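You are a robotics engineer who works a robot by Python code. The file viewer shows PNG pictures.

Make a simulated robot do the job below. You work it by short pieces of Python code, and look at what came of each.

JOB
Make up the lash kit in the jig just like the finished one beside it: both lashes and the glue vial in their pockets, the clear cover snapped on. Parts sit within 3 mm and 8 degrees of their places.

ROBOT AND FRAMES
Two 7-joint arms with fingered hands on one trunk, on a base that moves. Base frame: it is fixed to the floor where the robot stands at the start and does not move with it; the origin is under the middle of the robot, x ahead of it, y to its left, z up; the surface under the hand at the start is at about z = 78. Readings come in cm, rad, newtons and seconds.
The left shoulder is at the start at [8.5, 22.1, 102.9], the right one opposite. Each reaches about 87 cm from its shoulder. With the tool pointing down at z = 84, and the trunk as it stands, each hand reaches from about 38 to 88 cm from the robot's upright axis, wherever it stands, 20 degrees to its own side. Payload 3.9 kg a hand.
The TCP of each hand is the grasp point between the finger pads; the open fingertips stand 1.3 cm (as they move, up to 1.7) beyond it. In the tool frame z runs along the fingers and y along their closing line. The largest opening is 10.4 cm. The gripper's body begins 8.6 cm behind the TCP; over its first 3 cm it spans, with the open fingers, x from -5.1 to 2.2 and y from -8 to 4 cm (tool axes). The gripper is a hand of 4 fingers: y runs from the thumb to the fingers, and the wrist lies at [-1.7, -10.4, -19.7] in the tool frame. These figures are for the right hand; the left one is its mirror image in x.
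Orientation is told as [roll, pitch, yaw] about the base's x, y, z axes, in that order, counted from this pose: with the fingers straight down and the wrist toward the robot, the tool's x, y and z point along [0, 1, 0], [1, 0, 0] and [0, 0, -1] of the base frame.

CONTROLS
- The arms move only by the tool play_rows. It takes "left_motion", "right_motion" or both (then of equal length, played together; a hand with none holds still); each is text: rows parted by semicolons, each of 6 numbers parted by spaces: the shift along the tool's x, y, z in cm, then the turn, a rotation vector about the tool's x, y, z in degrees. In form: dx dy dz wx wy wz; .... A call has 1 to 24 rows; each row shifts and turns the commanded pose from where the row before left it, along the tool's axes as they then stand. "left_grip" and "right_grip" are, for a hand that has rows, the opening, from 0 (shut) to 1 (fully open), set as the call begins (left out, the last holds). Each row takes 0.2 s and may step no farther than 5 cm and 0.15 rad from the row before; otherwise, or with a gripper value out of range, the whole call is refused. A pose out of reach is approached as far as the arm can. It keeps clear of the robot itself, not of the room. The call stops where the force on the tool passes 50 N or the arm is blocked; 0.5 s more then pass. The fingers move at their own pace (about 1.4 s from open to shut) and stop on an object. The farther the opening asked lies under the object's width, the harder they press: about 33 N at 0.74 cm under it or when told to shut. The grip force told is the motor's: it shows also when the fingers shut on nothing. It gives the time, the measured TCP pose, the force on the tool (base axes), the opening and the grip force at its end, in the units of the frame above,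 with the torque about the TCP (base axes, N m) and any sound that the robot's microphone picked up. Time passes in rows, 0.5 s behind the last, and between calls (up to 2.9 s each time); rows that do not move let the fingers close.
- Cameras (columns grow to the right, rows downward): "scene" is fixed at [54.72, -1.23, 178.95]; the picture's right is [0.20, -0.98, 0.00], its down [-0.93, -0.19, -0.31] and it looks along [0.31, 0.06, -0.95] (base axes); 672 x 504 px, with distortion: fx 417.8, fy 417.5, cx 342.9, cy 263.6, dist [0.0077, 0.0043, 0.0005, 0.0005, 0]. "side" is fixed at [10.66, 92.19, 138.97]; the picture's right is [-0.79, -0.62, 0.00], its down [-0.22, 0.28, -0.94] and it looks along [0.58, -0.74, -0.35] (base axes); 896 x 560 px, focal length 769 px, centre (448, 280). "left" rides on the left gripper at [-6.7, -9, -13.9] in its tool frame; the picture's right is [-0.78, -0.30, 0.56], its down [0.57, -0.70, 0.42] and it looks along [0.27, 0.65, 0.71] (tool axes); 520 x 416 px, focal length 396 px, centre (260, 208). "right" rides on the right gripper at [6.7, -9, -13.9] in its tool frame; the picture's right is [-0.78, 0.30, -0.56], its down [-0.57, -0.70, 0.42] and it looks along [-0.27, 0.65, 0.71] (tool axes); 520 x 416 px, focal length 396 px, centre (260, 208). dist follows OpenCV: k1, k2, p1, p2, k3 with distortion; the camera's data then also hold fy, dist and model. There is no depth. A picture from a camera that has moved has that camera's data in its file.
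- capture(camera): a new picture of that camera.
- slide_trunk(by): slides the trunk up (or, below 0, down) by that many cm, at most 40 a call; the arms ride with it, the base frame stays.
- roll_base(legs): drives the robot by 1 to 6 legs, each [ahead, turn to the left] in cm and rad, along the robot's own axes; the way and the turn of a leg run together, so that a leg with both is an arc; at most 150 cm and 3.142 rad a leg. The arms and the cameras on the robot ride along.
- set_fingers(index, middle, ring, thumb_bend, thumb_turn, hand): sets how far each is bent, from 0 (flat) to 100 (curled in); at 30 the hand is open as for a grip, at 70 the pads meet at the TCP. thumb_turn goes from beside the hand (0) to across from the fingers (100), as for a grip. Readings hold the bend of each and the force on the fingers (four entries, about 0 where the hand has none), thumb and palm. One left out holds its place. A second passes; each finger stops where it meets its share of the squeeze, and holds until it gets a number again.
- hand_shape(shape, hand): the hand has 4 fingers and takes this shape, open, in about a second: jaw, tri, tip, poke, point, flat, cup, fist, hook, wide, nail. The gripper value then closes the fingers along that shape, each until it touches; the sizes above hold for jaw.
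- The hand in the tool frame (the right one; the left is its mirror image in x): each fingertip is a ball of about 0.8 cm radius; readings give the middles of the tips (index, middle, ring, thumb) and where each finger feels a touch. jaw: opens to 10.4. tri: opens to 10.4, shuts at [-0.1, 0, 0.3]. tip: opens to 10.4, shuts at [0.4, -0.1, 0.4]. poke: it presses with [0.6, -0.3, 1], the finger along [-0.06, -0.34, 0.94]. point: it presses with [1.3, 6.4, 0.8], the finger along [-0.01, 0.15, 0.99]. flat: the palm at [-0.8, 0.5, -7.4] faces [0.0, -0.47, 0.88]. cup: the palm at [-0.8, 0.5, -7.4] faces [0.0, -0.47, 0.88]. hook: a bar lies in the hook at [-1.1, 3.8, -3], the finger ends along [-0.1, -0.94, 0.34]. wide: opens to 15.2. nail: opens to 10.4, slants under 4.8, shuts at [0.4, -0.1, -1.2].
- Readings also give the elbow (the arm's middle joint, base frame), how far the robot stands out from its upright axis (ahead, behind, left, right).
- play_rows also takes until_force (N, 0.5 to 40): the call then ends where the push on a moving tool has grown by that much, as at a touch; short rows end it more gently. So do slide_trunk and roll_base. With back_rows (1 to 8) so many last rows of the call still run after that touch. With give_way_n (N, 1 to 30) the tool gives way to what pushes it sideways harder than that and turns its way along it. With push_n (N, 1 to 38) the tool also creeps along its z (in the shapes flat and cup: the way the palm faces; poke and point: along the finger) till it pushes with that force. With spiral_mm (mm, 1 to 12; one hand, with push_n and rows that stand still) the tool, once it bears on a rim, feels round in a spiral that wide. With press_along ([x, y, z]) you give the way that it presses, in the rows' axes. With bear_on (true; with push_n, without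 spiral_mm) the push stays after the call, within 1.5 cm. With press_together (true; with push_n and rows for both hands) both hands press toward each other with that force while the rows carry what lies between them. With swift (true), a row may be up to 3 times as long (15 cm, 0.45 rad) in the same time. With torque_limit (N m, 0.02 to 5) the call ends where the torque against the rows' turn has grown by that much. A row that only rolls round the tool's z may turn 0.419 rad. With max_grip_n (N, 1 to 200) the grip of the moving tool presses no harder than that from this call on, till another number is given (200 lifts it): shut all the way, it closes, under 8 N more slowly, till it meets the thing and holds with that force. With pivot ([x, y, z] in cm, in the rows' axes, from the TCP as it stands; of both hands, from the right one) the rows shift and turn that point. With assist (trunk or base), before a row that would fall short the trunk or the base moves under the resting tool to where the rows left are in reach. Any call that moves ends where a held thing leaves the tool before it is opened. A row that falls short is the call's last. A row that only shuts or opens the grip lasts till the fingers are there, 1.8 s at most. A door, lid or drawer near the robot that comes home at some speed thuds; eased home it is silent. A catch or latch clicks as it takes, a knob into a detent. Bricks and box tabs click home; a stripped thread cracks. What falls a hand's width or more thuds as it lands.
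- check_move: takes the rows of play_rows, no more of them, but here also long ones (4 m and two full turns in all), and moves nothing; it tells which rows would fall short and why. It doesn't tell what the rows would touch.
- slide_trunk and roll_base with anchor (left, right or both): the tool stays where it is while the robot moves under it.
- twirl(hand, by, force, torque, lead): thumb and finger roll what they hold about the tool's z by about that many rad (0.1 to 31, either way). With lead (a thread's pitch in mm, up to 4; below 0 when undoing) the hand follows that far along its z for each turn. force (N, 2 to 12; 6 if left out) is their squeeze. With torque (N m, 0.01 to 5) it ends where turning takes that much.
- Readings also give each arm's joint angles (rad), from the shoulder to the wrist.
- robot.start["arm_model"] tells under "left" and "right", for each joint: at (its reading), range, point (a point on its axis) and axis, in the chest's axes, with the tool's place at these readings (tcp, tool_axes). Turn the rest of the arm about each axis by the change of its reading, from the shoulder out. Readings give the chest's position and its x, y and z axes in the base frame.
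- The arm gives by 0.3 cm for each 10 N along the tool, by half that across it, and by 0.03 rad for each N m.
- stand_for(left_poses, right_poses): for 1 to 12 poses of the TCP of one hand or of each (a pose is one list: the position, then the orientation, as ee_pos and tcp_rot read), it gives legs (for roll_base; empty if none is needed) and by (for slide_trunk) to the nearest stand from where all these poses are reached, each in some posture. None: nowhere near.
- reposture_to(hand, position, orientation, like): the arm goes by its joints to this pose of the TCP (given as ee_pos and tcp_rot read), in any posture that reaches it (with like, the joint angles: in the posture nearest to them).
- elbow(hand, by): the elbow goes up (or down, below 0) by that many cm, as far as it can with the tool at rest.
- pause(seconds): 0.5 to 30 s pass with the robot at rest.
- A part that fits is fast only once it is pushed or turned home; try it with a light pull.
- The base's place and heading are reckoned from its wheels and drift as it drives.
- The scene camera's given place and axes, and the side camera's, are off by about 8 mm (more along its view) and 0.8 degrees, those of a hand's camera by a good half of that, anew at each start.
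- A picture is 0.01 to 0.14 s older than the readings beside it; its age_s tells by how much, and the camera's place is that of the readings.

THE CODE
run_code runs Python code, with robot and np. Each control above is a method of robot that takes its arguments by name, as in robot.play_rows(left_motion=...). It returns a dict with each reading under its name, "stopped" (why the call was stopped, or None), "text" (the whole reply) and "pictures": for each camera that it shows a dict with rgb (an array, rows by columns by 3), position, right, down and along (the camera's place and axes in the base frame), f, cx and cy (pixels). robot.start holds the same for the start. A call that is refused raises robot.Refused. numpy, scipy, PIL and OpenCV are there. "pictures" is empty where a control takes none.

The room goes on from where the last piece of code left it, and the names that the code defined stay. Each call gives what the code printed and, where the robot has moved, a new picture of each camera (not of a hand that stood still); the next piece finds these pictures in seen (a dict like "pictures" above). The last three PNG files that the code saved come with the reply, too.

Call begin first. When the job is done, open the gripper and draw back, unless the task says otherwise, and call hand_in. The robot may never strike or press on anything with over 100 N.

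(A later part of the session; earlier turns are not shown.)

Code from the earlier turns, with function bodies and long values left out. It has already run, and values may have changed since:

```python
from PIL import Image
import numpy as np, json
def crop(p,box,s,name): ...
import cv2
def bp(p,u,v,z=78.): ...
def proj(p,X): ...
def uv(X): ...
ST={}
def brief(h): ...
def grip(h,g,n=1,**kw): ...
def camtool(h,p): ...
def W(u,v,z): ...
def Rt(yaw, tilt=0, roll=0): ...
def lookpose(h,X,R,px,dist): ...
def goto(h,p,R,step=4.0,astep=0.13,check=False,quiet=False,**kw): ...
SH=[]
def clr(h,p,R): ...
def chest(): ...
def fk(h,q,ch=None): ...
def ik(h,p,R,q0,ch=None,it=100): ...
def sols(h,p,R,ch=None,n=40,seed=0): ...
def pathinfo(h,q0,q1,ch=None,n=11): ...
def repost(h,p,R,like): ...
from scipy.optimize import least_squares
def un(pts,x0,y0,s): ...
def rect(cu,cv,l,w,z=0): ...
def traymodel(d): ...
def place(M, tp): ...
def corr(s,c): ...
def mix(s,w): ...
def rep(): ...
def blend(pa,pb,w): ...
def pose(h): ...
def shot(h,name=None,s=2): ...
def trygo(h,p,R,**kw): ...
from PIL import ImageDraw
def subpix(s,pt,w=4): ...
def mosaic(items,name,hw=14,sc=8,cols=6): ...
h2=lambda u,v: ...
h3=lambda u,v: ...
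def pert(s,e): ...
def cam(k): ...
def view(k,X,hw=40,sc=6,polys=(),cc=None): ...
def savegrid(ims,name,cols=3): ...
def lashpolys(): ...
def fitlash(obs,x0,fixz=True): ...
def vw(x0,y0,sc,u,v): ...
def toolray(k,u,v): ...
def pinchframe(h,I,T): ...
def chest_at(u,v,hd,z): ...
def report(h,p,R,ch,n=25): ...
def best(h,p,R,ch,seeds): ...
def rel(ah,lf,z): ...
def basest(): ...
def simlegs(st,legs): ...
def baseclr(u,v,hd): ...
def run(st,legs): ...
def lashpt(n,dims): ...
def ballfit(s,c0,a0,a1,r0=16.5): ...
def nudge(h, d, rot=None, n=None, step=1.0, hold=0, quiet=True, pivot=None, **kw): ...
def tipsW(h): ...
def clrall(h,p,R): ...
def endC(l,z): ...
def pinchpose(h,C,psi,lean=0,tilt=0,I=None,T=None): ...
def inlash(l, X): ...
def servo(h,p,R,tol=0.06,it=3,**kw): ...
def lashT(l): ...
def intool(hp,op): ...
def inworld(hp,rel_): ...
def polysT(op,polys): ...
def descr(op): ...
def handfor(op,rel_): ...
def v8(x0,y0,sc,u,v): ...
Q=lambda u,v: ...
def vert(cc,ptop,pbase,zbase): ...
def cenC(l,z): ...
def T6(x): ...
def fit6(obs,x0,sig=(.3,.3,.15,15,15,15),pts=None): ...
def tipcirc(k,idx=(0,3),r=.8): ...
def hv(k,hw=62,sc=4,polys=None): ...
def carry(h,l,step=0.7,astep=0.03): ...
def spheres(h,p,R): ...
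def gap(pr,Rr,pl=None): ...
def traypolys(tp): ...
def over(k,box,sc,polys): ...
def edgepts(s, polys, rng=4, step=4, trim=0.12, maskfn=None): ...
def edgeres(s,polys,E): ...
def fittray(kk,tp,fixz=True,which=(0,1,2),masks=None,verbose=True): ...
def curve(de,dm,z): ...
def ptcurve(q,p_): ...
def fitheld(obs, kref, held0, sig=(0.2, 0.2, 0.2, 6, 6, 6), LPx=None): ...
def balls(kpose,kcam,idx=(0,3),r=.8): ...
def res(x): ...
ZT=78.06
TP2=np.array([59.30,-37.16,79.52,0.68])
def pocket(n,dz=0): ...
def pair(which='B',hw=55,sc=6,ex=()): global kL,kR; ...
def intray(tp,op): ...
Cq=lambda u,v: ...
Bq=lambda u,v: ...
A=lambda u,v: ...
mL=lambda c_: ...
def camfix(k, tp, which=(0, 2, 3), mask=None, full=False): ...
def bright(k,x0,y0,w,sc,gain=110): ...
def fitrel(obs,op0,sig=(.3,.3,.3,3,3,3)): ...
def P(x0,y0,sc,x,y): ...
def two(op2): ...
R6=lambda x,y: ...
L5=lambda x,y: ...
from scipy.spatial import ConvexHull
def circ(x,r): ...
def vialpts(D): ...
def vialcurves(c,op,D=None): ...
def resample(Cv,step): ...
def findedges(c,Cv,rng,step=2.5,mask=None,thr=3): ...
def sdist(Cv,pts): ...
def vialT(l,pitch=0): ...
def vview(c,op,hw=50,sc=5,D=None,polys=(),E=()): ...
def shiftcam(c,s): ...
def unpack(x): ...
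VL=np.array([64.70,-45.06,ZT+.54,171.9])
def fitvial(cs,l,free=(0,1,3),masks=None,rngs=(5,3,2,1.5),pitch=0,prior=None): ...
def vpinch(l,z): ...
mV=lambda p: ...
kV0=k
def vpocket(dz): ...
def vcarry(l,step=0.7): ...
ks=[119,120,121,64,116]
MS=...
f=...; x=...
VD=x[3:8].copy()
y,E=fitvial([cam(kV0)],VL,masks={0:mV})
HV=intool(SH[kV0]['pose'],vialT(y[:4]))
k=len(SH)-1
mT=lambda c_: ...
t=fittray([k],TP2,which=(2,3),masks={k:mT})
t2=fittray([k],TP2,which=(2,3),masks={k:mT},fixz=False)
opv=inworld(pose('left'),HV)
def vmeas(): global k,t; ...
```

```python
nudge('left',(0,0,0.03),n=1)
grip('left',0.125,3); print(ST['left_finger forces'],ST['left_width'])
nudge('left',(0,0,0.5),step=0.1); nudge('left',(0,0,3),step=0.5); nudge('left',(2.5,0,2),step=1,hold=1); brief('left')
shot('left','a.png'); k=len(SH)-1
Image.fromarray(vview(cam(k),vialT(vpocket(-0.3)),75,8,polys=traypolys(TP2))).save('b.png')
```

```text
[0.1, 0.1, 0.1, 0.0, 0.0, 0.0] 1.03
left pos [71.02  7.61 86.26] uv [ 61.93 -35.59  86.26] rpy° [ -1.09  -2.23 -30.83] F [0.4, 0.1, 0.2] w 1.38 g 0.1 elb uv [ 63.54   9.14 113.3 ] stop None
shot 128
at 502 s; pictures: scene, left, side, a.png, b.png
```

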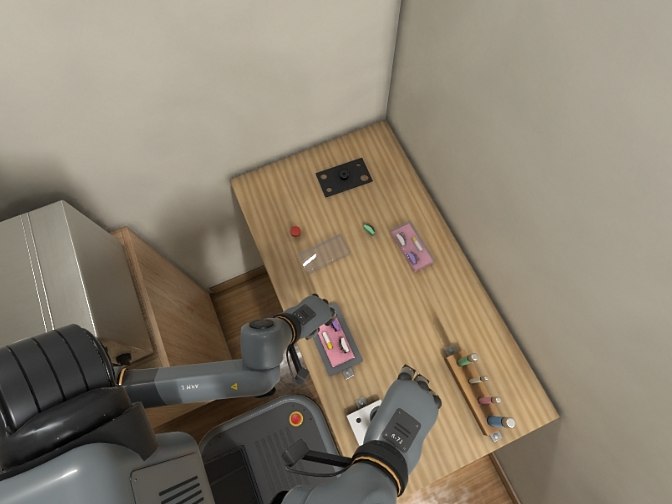

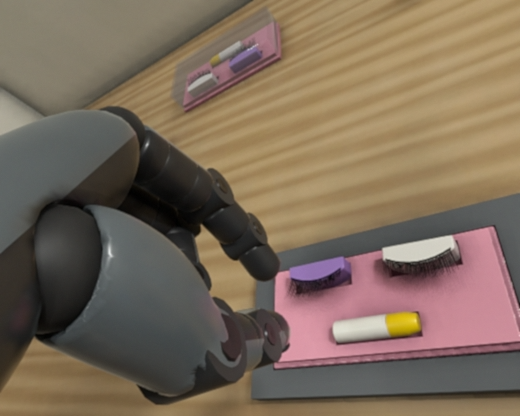

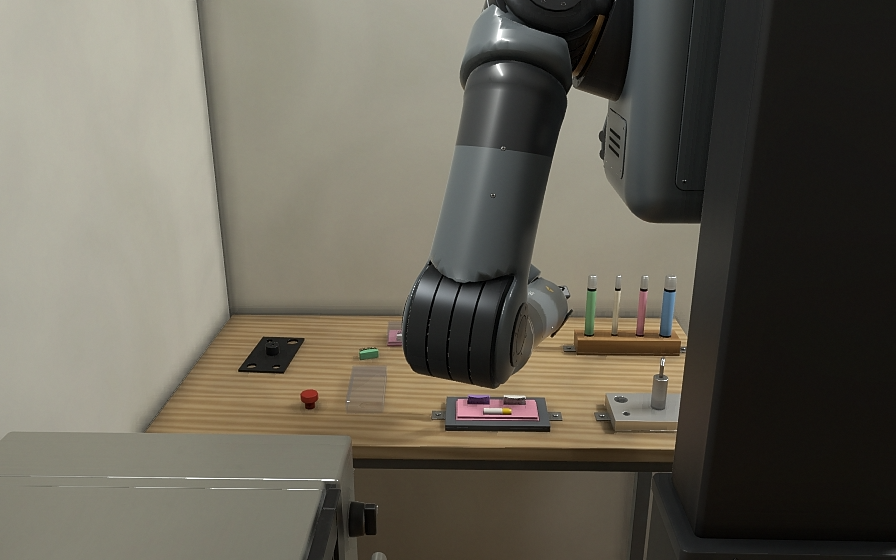

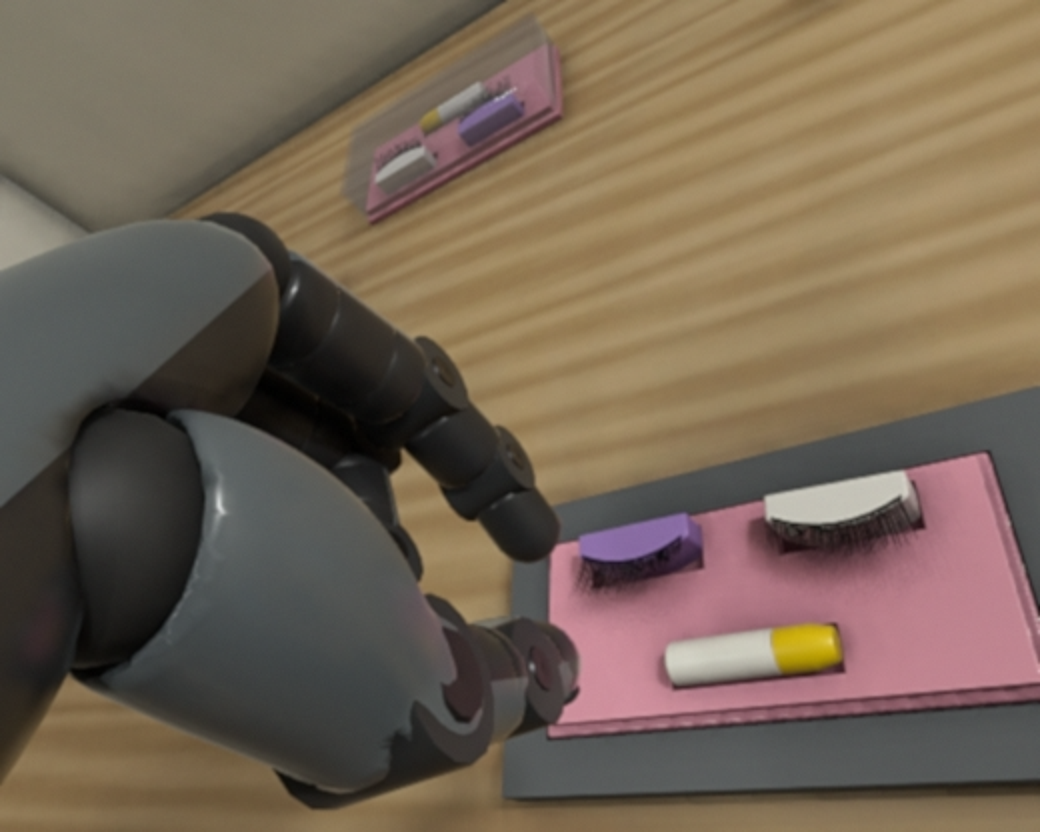

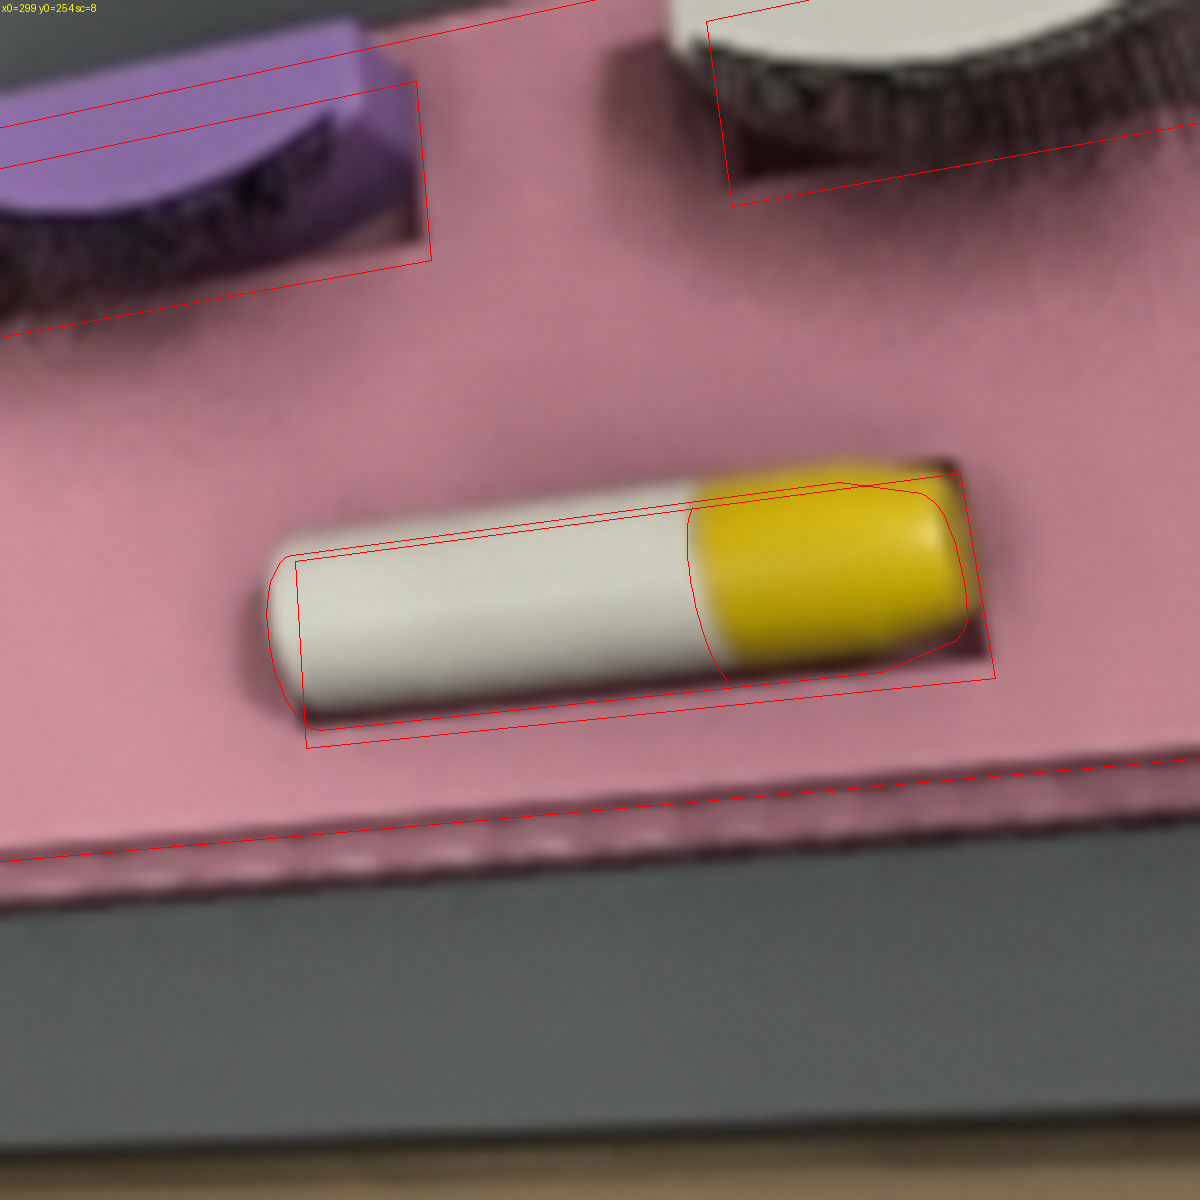

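```python
kV1=k
c0,A0=chest()
for dz in(0,-5):
    ch=(c0+[0,0,dz],A0)
    for nm,X,yaw in(('cover180',W(79.5,-43.6,79.8),180),('cover0',W(79.5,-43.6,79.8),0),('tray',W(59.3,-37.2,81),-90),('tray+5',W(59.3,-37.2,86),-90)):
        print(dz,nm); report('left',X,Rt(yaw,0),ch)
nudge('left',(0,-3,5),step=2)
p=W(74,-44,92); R=Rt(-110,0)
trygo('left',p,R); print(ST['left_joint angles'])
shot('left','a.png')
```

```text
0 cover180
   clear left wall 14.1 back wall 26.2 n 8
      [ 0.18  0.7  -0.09  1.04  1.37 -1.48 -1.93] margin 0.53 elb [ 75.85 -16.74 114.67]
      [ 0.64  1.08 -1.74  0.77 -0.22  1.06  0.61] margin 0.73 elb [ 80.6  -22.97 124.26]
0 cover0
   clear left wall 28.7 back wall 24.4 n 12
      [ 0.02  0.79 -0.69  1.52  0.12 -1.45  2.23] margin 0.56 elb [ 77.04 -11.51 114.47]
      [-0.07 -0.02  0.43  1.6   2.55  1.27 -1.93] margin 0.31 elb [ 58.57  -9.34 107.02]
0 tray
   clear left wall 46.1 back wall 35.3 n 8
      [ 0.12  1.17 -1.33  1.91 -0.46 -0.77  1.85] margin 0.60 elb [ 83.28 -11.92 122.45]
0 tray+5
   clear left wall 46.1 back wall 35.3 n 8
      [-0.54  0.64 -0.51  2.1  -0.21 -0.79  0.8 ] margin 0.41 elb [ 73.02   4.43 114.79]
-5 cover180
   clear left wall 14.1 back wall 26.2 n 8
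      [ 0.13  0.97 -0.31  1.27  1.69 -1.36 -1.79] margin 0.64 elb [ 81.01 -14.67 114.57]
      [ 0.82  1.26 -1.93  1.04 -0.15  0.99  0.62] margin 0.64 elb [ 82.81 -23.1  125.15]
-5 cover0
   clear left wall 28.7 back wall 24.4 n 12
      [-0.11  0.12  0.03  1.56 -0.52 -1.45  1.58] margin 0.52 elb [ 61.44  -8.38 102.24]
      [-0.07 -0.08  0.48  1.78  2.53  1.36 -2.05] margin 0.32 elb [ 56.77  -9.18 102.02]
-5 tray
   clear left wall 46.1 back wall 35.3 n 8
      [-0.54  0.64 -0.51  2.1  -0.21 -0.79  0.8 ] margin 0.41 elb [ 73.02   4.43 109.79]
-5 tray+5
   clear left wall 46.1 back wall 35.3 n 11
      [-0.68 -0.13 -0.23  2.27 -0.1  -1.   -0.12] margin 0.25 elb [ 51.96   6.74 106.74]
      [-0.6   0.53 -0.03  2.23 -2.8   0.92 -2.94] margin 0.06 elb [ 71.12   6.07 109.52]
left pos [85.61  7.92 91.99] uv [ 73.92 -43.91  91.99] rpy° [ -0.34  -0.17 -74.26] F [1.3, 0.2, -0.4] w 1.38 g 0.0 elb uv [ 84.16  -2.81 125.4 ] stop None
[-0.419, 1.196, -0.225, 2.035, 0.885, -0.543, 0.112]
shot 129
at 505 s; pictures: scene, left, side, a.png
```

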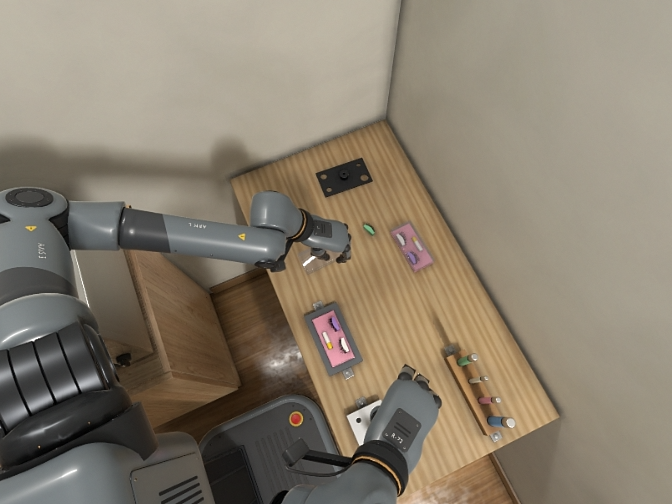

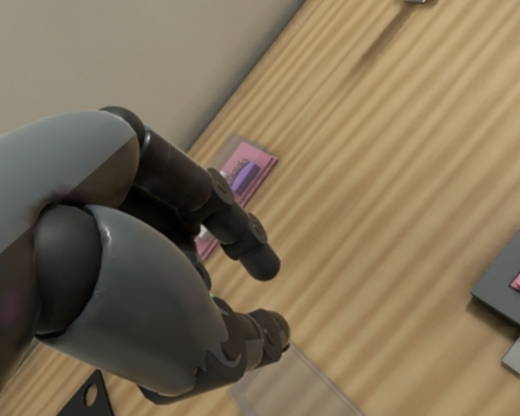

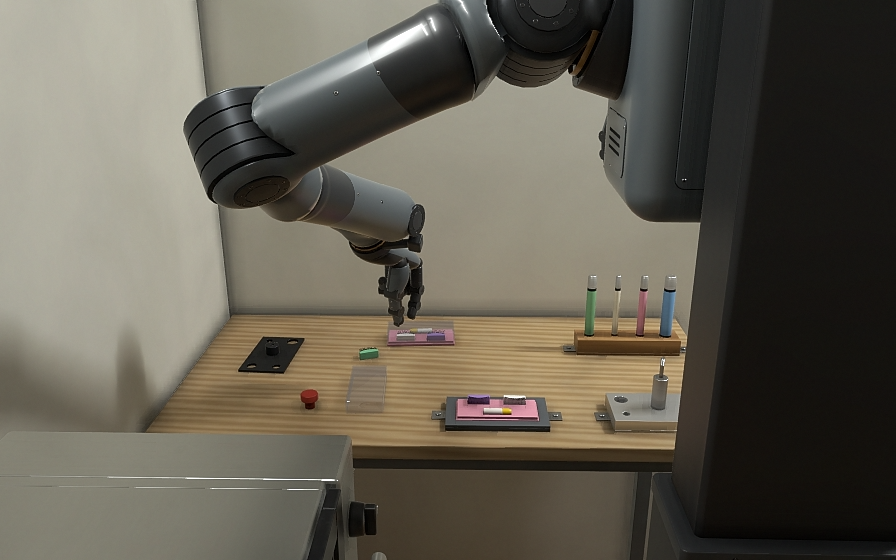

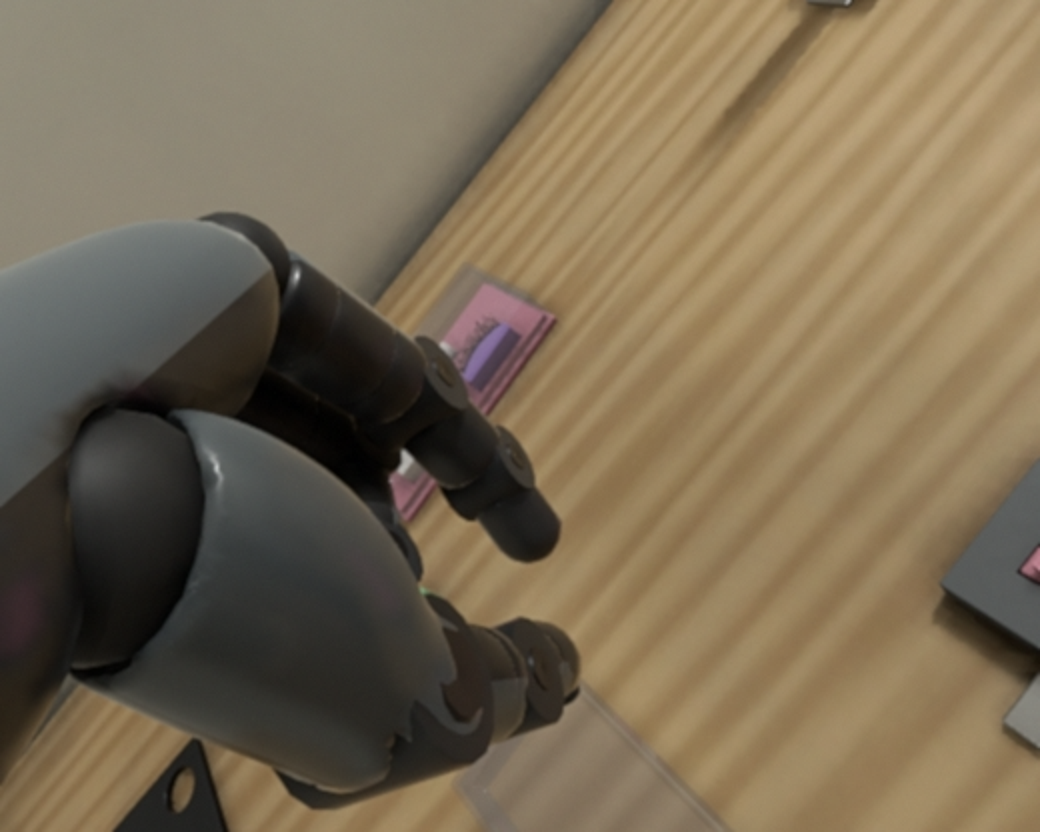

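```python
Rr=Rt(-60,15); pr=lookpose('right',W(59.3,-36.5,79.6),Rr,(115,200),24); print(uv(pr),gap(pr,Rr))
ok=trygo('right',pr+[0,0,10],Rr) and not ST['stopped']
if ok: ok=trygo('right',pr,Rr,step=2.5)
shot('right','a.png'); kR=len(SH)-1
```

```text
[ 50.36 -35.82  85.07] hands 18.7 obst 8.6 low 83.1
right pos [61.97  0.57 95.03] uv [ 50.47 -35.96  95.03] rpy° [  0.11 -14.84 -24.06] F [0.1, -0.3, -0.1] w 2.02 g 0.1 elb uv [  7.37 -18.11 108.94] stop None
right pos [61.83  0.73 85.12] uv [ 50.45 -35.75  85.12] rpy° [  0.   -15.01 -23.95] F [0.6, -0.6, -0.6] w 2.02 g 0.1 elb uv [  8.32 -16.8  108.58] stop None
shot 130
at 509 s; pictures: scene, right, side, a.png
```

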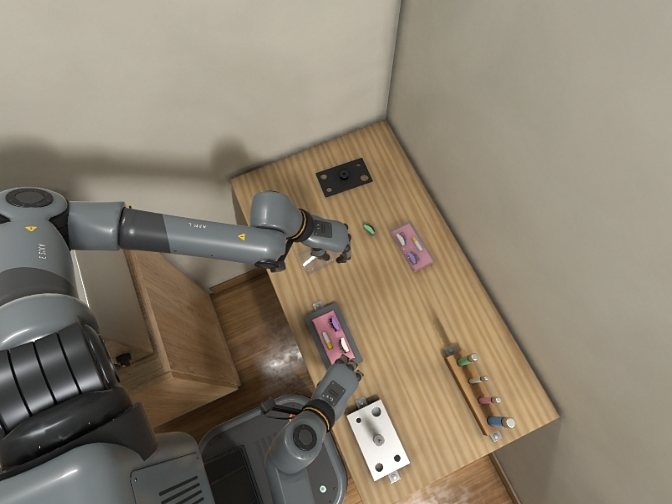

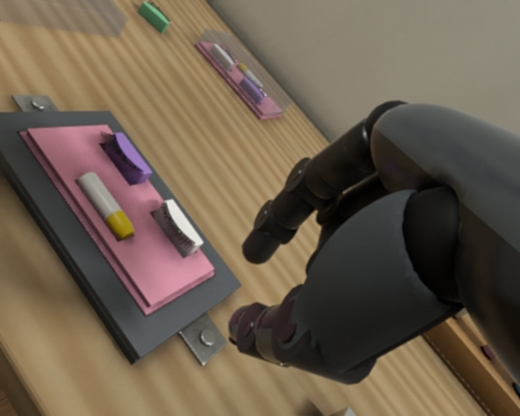

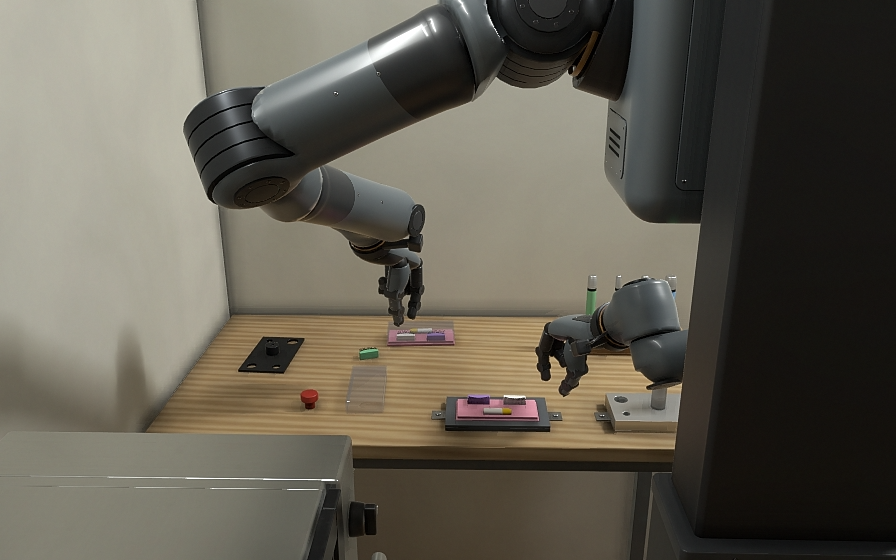

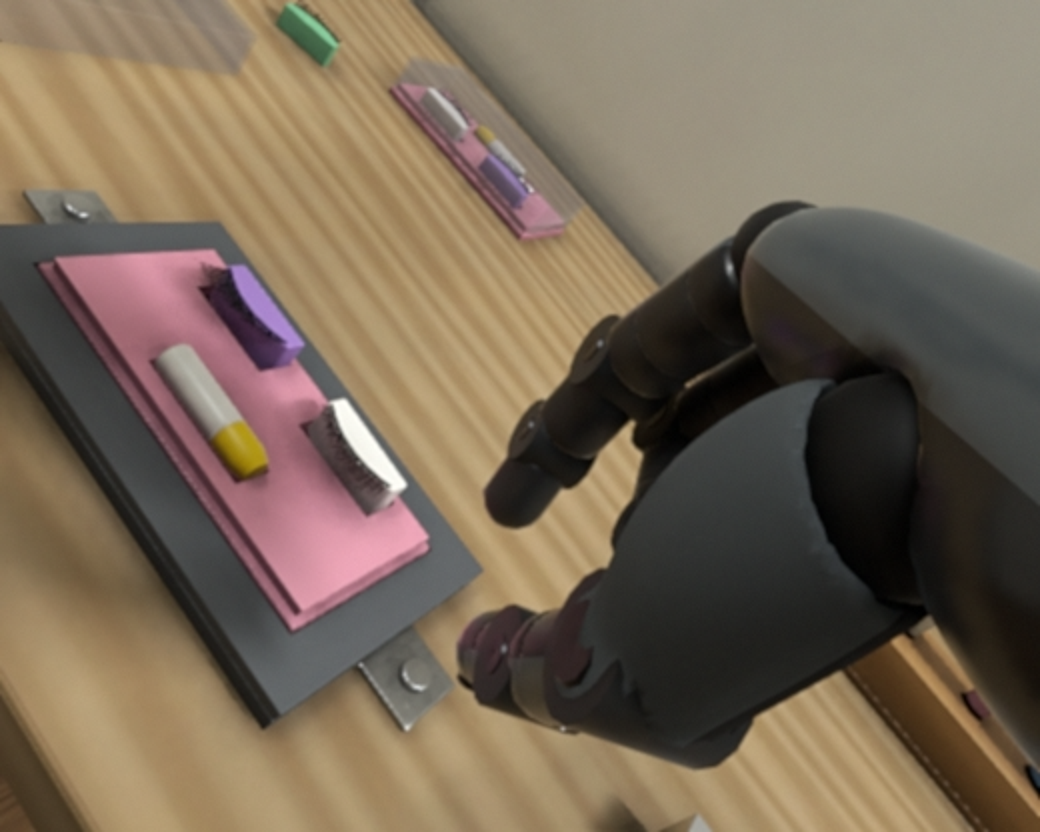

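```python
cR=camfix(kR,TP2,which=(3,),mask=lambda c_: not(105<c_[0]<210 and 130<c_[1]<255 and c_[0]>100+(c_[1]-140)*.6))
cL=camfix(kV1,TP2,which=(3,),mask=lambda c_: c_[0]>296 and (c_[1]>300 or c_[0]>462 or 355<c_[0]<380))
y,E=fitvial([cR,cL],vpocket(-0.3),free=(0,1,2,3,4)); print(intray(TP2,vialT(y[:4],y[4])))
savegrid([vview(c,vialT(y[:4],y[4]),55,6,polys=traypolys(TP2)) for c in(cR,cL)],'b.png',2)
```

```text
camfix 130 [ 0.05  0.03  0.12  0.66  0.08 -1.01] n 91 rms 0.08
camfix 128 [ 0.16  0.28  0.21  0.23  0.09 -0.39] n 97 rms 0.13
vial [ 59.16 -35.57  79.82 181.14   0.52] n 155 rms 0.71
[  -0.12    1.59    0.3     0.      0.52 -179.54]
at 509 s; pictures: b.png
```

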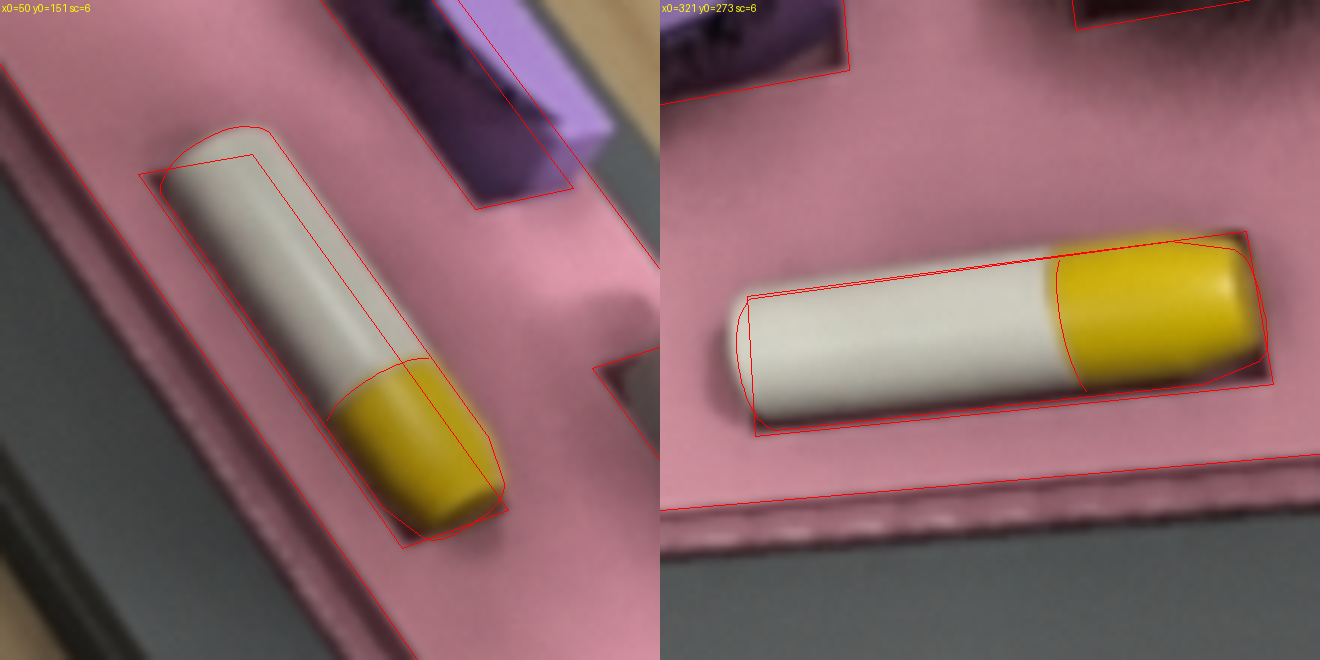

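```python
trygo('right',W(44,-38,100),Rt(-60,15))
XC=W(79.5,-43.6,79.2); KC=[]
for yaw,tilt,px,dist in((-100,0,(405,215),25),(-140,0,(405,215),25),(180,0,(405,215),25)):
    R=Rt(yaw,tilt); p=lookpose('left',XC,R,px,dist); print(yaw,uv(p),clr('left',p,R))
```

```text
right pos [57.79 -4.81 99.98] uv [ 43.93 -37.86  99.98] rpy° [ -0.06 -15.3  -24.24] F [-0.7, 0.9, 0.1] w 2.02 g 0.0 elb uv [  1.4  -19.   111.37] stop None
-100 [ 86.9  -41.49  87.03] clear left wall 16.2 back wall 30.8
-140 [ 86.53 -46.74  87.03] clear left wall 9.1 back wall 24.3
180 [ 82.86 -50.53  87.03] clear left wall 10.7 back wall 19.3
at 510 s; pictures: scene, right, side
```

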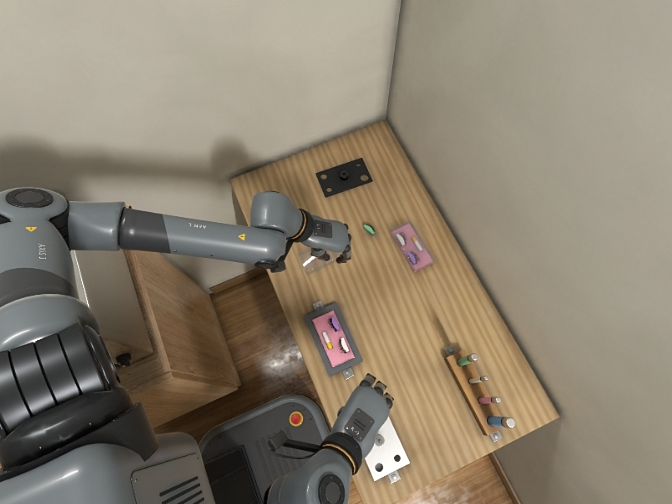

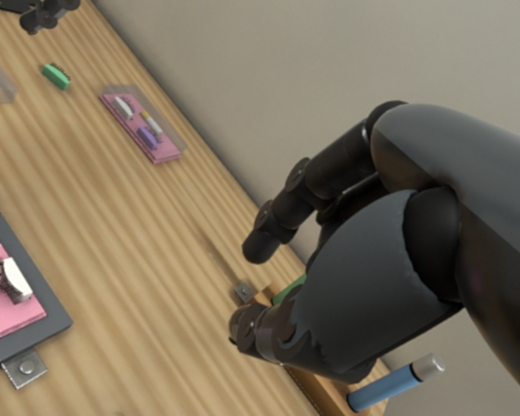

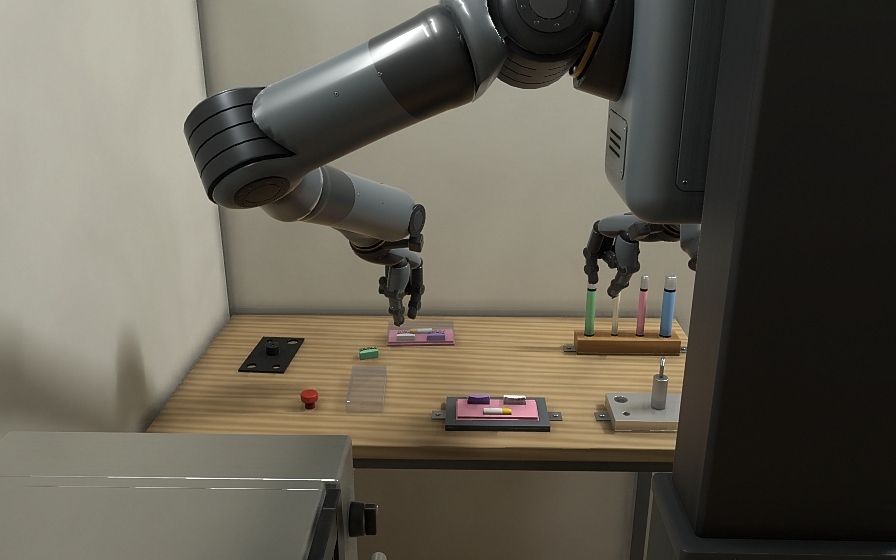

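```python
for i,(yaw,tilt,px,dist) in enumerate(((-90,0,(405,215),25),(-135,0,(405,215),25),(180,0,(405,215),25))):
    R=Rt(yaw,tilt); p=lookpose('left',XC,R,px,dist)
    if not trygo('left',p,R,step=2.5) or ST['stopped']: break
    print(ST['left_joint angles']); shot('left'); KC.append(len(SH)-1)
    crop(SH[-1],(260,60,520,400),4,'abc'[i]+'.png')
```

```text
left pos [93.58 18.28 87.13] uv [ 86.45 -40.22  87.13] rpy° [  0.     0.   -53.97] F [0.1, 0.0, -0.6] w 1.43 g 0.1 elb uv [ 82.17   0.61 123.68] stop None
[-0.529, 1.082, -0.112, 1.785, 0.843, -0.438, 0.206]
shot 131
left pos [97.4  13.54 86.96] uv [ 86.76 -46.3   86.96] rpy° [ -0.11  -0.17 -99.29] F [0.1, 0.6, 0.1] w 1.43 g 0.1 elb uv [ 83.87 -11.04 123.19] stop None
[-0.003, 1.138, -0.276, 1.306, 1.864, -0.906, -1.271]
shot 132
left pos [96.81  7.99 87.13] uv [ 83.02 -50.44  87.13] rpy° [   0.     0.  -143.7] F [-0.2, 0.5, 0.7] w 1.43 g 0.1 elb uv [ 78.25 -24.   121.71] stop None
[0.51, 0.906, -0.463, 0.799, 1.723, -1.475, -1.939]
shot 133
at 517 s; pictures: scene, left, side, a.png, b.png, c.png
```

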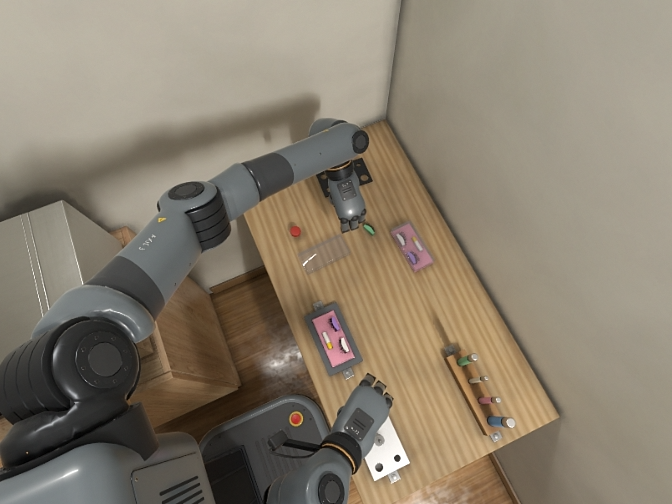

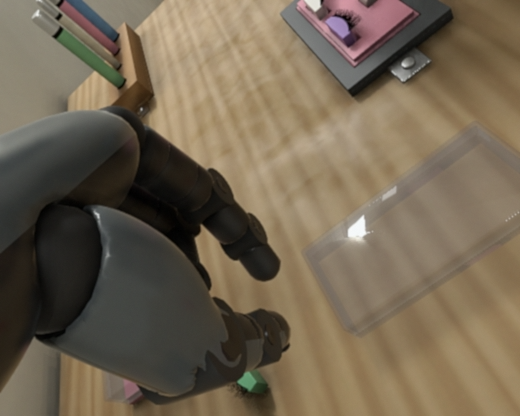

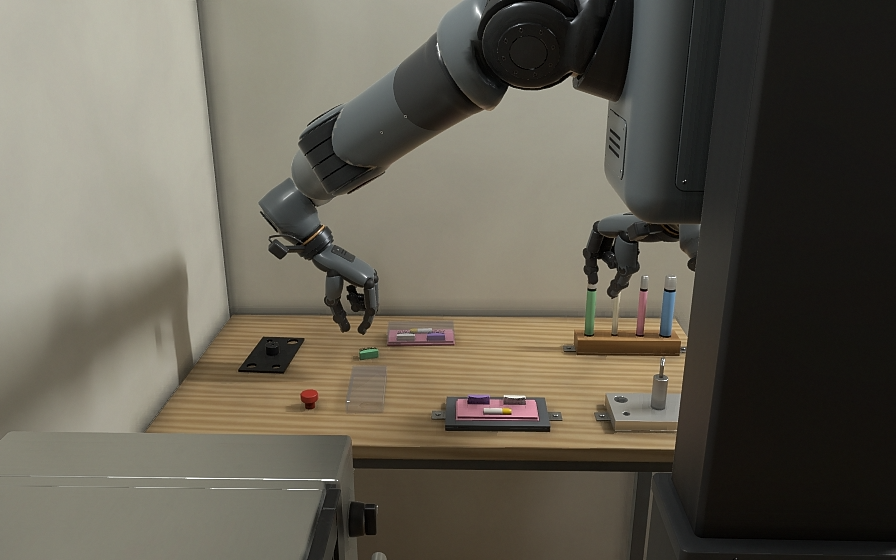

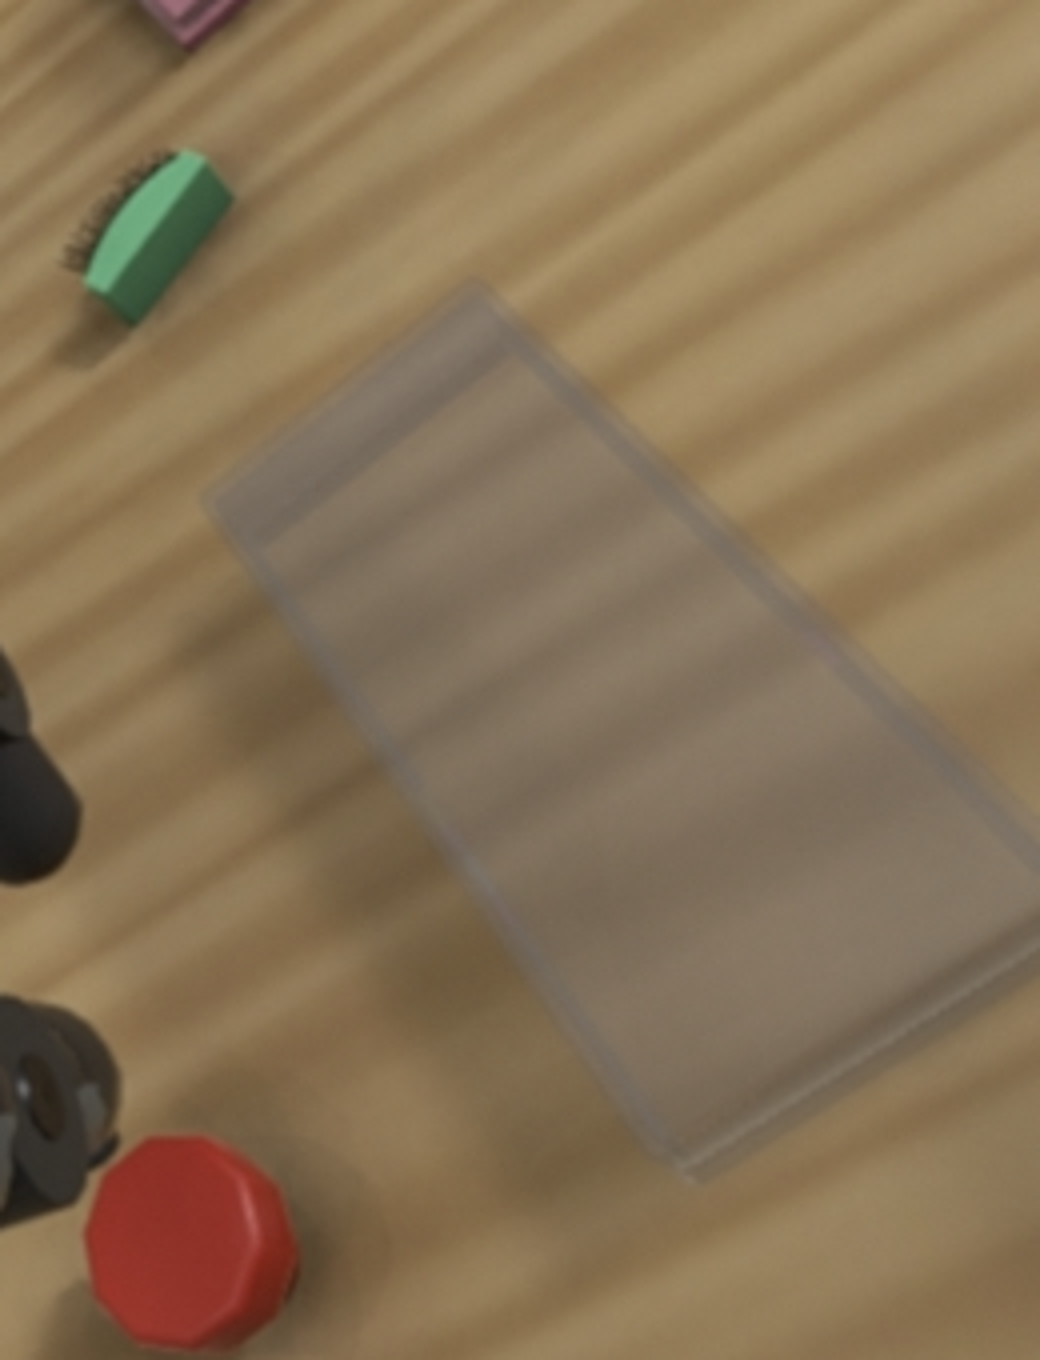

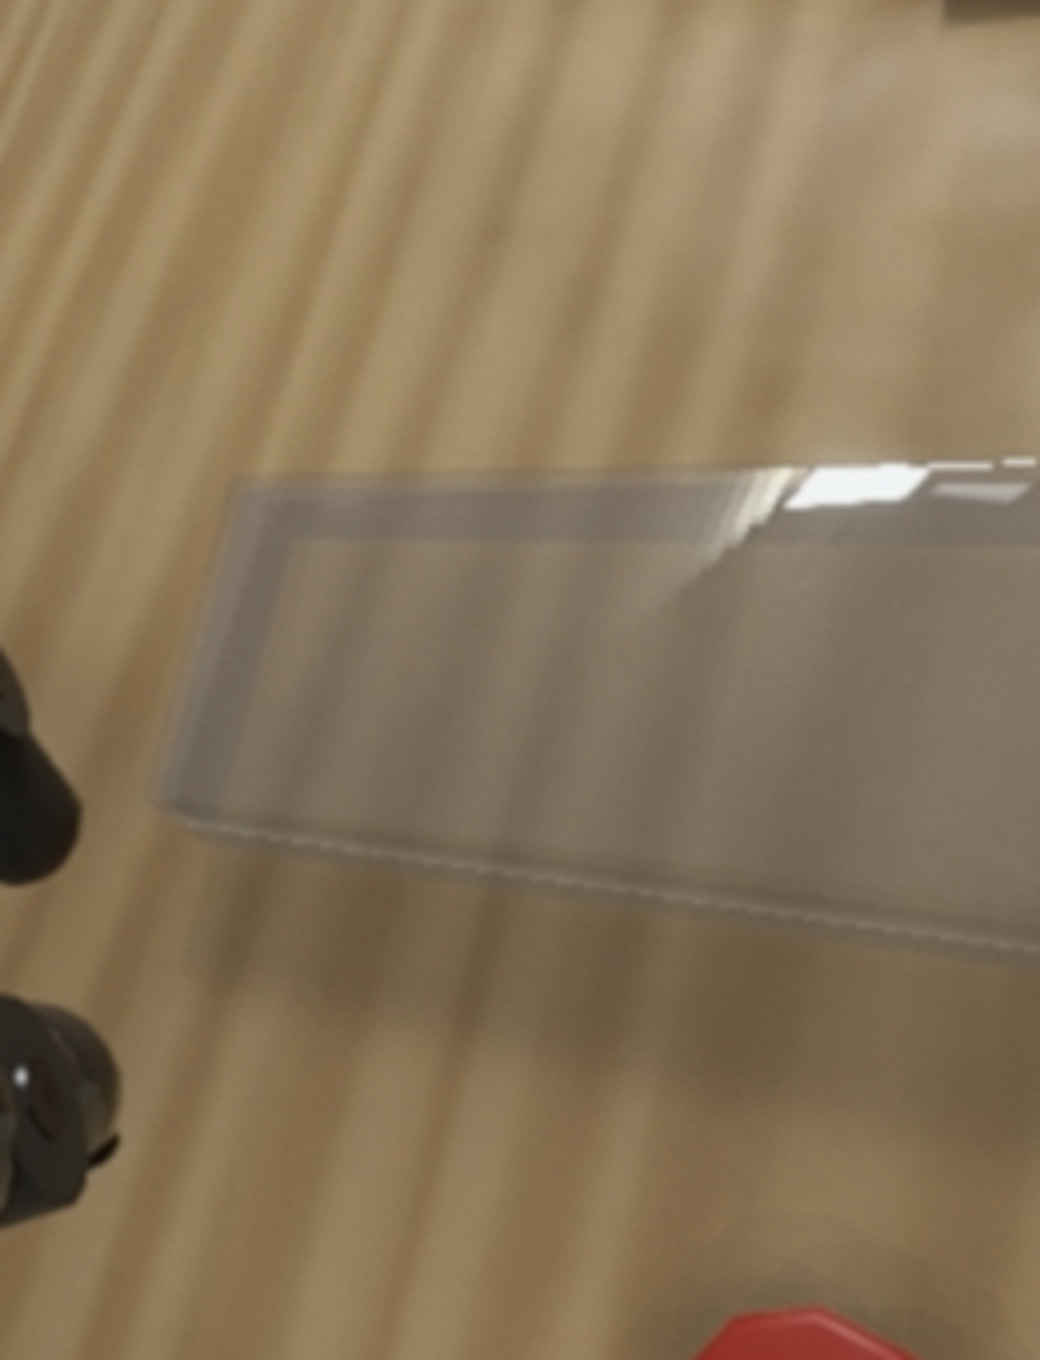

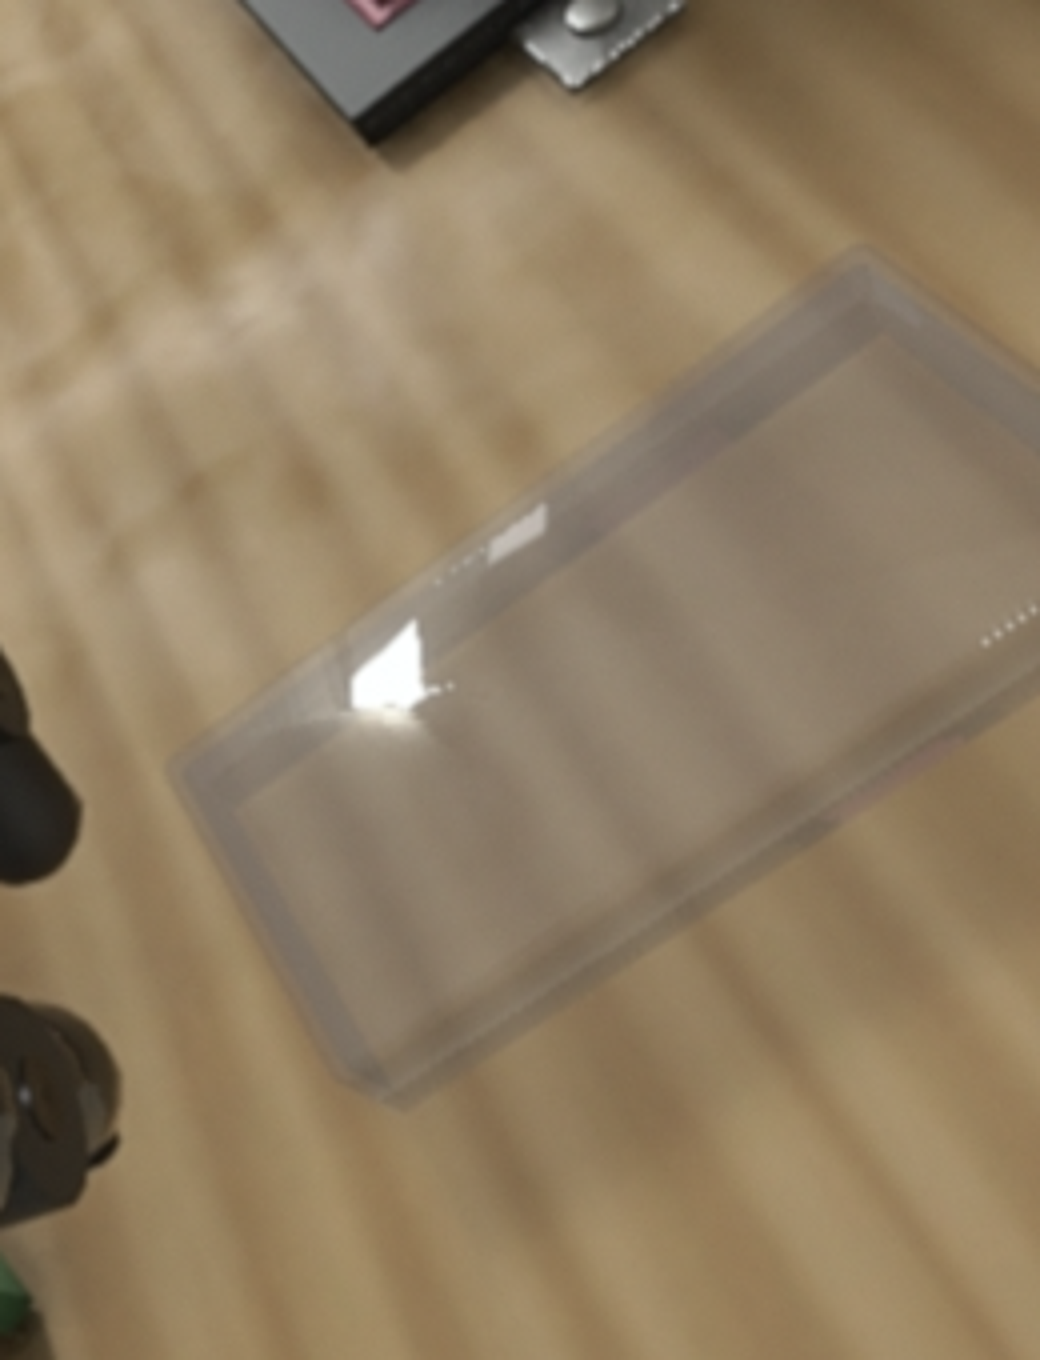

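```python
def chroma(c):
    a=cv2.GaussianBlur(np.asarray(c['rgb']).astype(np.float32),(0,0),0.7)+2; return np.log(a[...,2]/a[...,0])
def withchroma(c,gain=400):
    c=dict(c); g=chroma(c)*gain; c['rgb0']=c['rgb']; c['rgb']=np.stack([g,g*0,g*0],2); return c
CD=np.array([12.5,5.7,2.14,0.17])   # length, width, height, wall ; origin: middle of the rim plane, x along the length
def boxc(L,Wd,z): return np.array([[L/2,Wd/2,z],[-L/2,Wd/2,z],[-L/2,-Wd/2,z],[L/2,-Wd/2,z]])
def covercurves(c,op,D=None):
    L,Wd,H,t=CD if D is None else D
    q=proj(c,op[0]+np.vstack([boxc(L,Wd,0),boxc(L,Wd,H)])@op[1].T); Hh=q[ConvexHull(q).vertices]; out=[Hh[[i,(i+1)%len(Hh)]] for i in range(len(Hh))]
    cl=op[1].T@(c['position']-op[0]); B=boxc(L-2*t,Wd-2*t,0)
    inn=[]
    for i in range(4):
        m=(B[i]+B[(i+1)%4])/2; n_=m/np.linalg.norm(m)
        if (cl-m)@n_<-3: inn.append(proj(c,op[0]+B[[i,(i+1)%4]]@op[1].T))
    return out,inn
def cview(c,op,box,sc=3,D=None,E=(),polys=(),chrom=False,wire=True):
    L,Wd,H,t=CD if D is None else D
    if chrom:
        g=chroma(c); lo,hi=np.percentile(g[max(box[1],0):box[3],max(box[0],0):box[2]],[2,98]); im=Image.fromarray(np.clip((g-lo)/(hi-lo)*255,0,255).astype(np.uint8)).convert('RGB')
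    else: im=Image.fromarray(np.asarray(c['rgb']).astype(np.uint8))
    im=im.crop(box).resize(((box[2]-box[0])*sc,(box[3]-box[1])*sc),Image.BICUBIC); d=ImageDraw.Draw(im); o=np.array(box[:2])
    ln=lambda P_,col: d.line([tuple(a_) for a_ in (proj(c,P_)-o+.5)*sc],fill=col)
    if wire:
        cl=lambda B:op[0]+np.vstack([B,B[:1]])@op[1].T
        ln(cl(boxc(L,Wd,0)),(255,0,0)); ln(cl(boxc(L,Wd,H)),(255,0,0)); ln(cl(boxc(L-2*t,Wd-2*t,0)),(255,255,0))
    for P_ in polys: ln(P_,(0,255,255))
    for e in E: e=(e-o+.5)*sc; d.ellipse((e[0]-1,e[1]-1,e[0]+1,e[1]+1),fill=(0,0,255))
    return np.array(im)
for k in KC: print(k)
c=cam(KC[2]); pts=[bp(c,*P(260,60,4,*q),ZT+2.14) for q in((165,768),(865,240),(335,1075))]; print([uv(x) for x in pts])
a,b,cc_=[uv(x) for x in pts]; ce=(b+cc_)/2; CL=np.array([ce[0],ce[1],ZT,np.degrees(np.arctan2(*(b-a)[[1,0]]))]); print(CL,np.linalg.norm(b-a),np.linalg.norm(cc_-a))
savegrid([cview(cam(k),lashT(CL),(260,90,520,370),3,chrom=True) for k in KC],'a.png',2)
```

```text
131
132
133
[array([ 77.71, -49.82,  80.2 ]), array([ 76.97, -37.41,  80.2 ]), array([ 83.24, -49.48,  80.2 ])]
[ 80.1  -43.45  78.06  93.43] 12.436930222423088 5.536194430153023
at 517 s; pictures: a.png
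```

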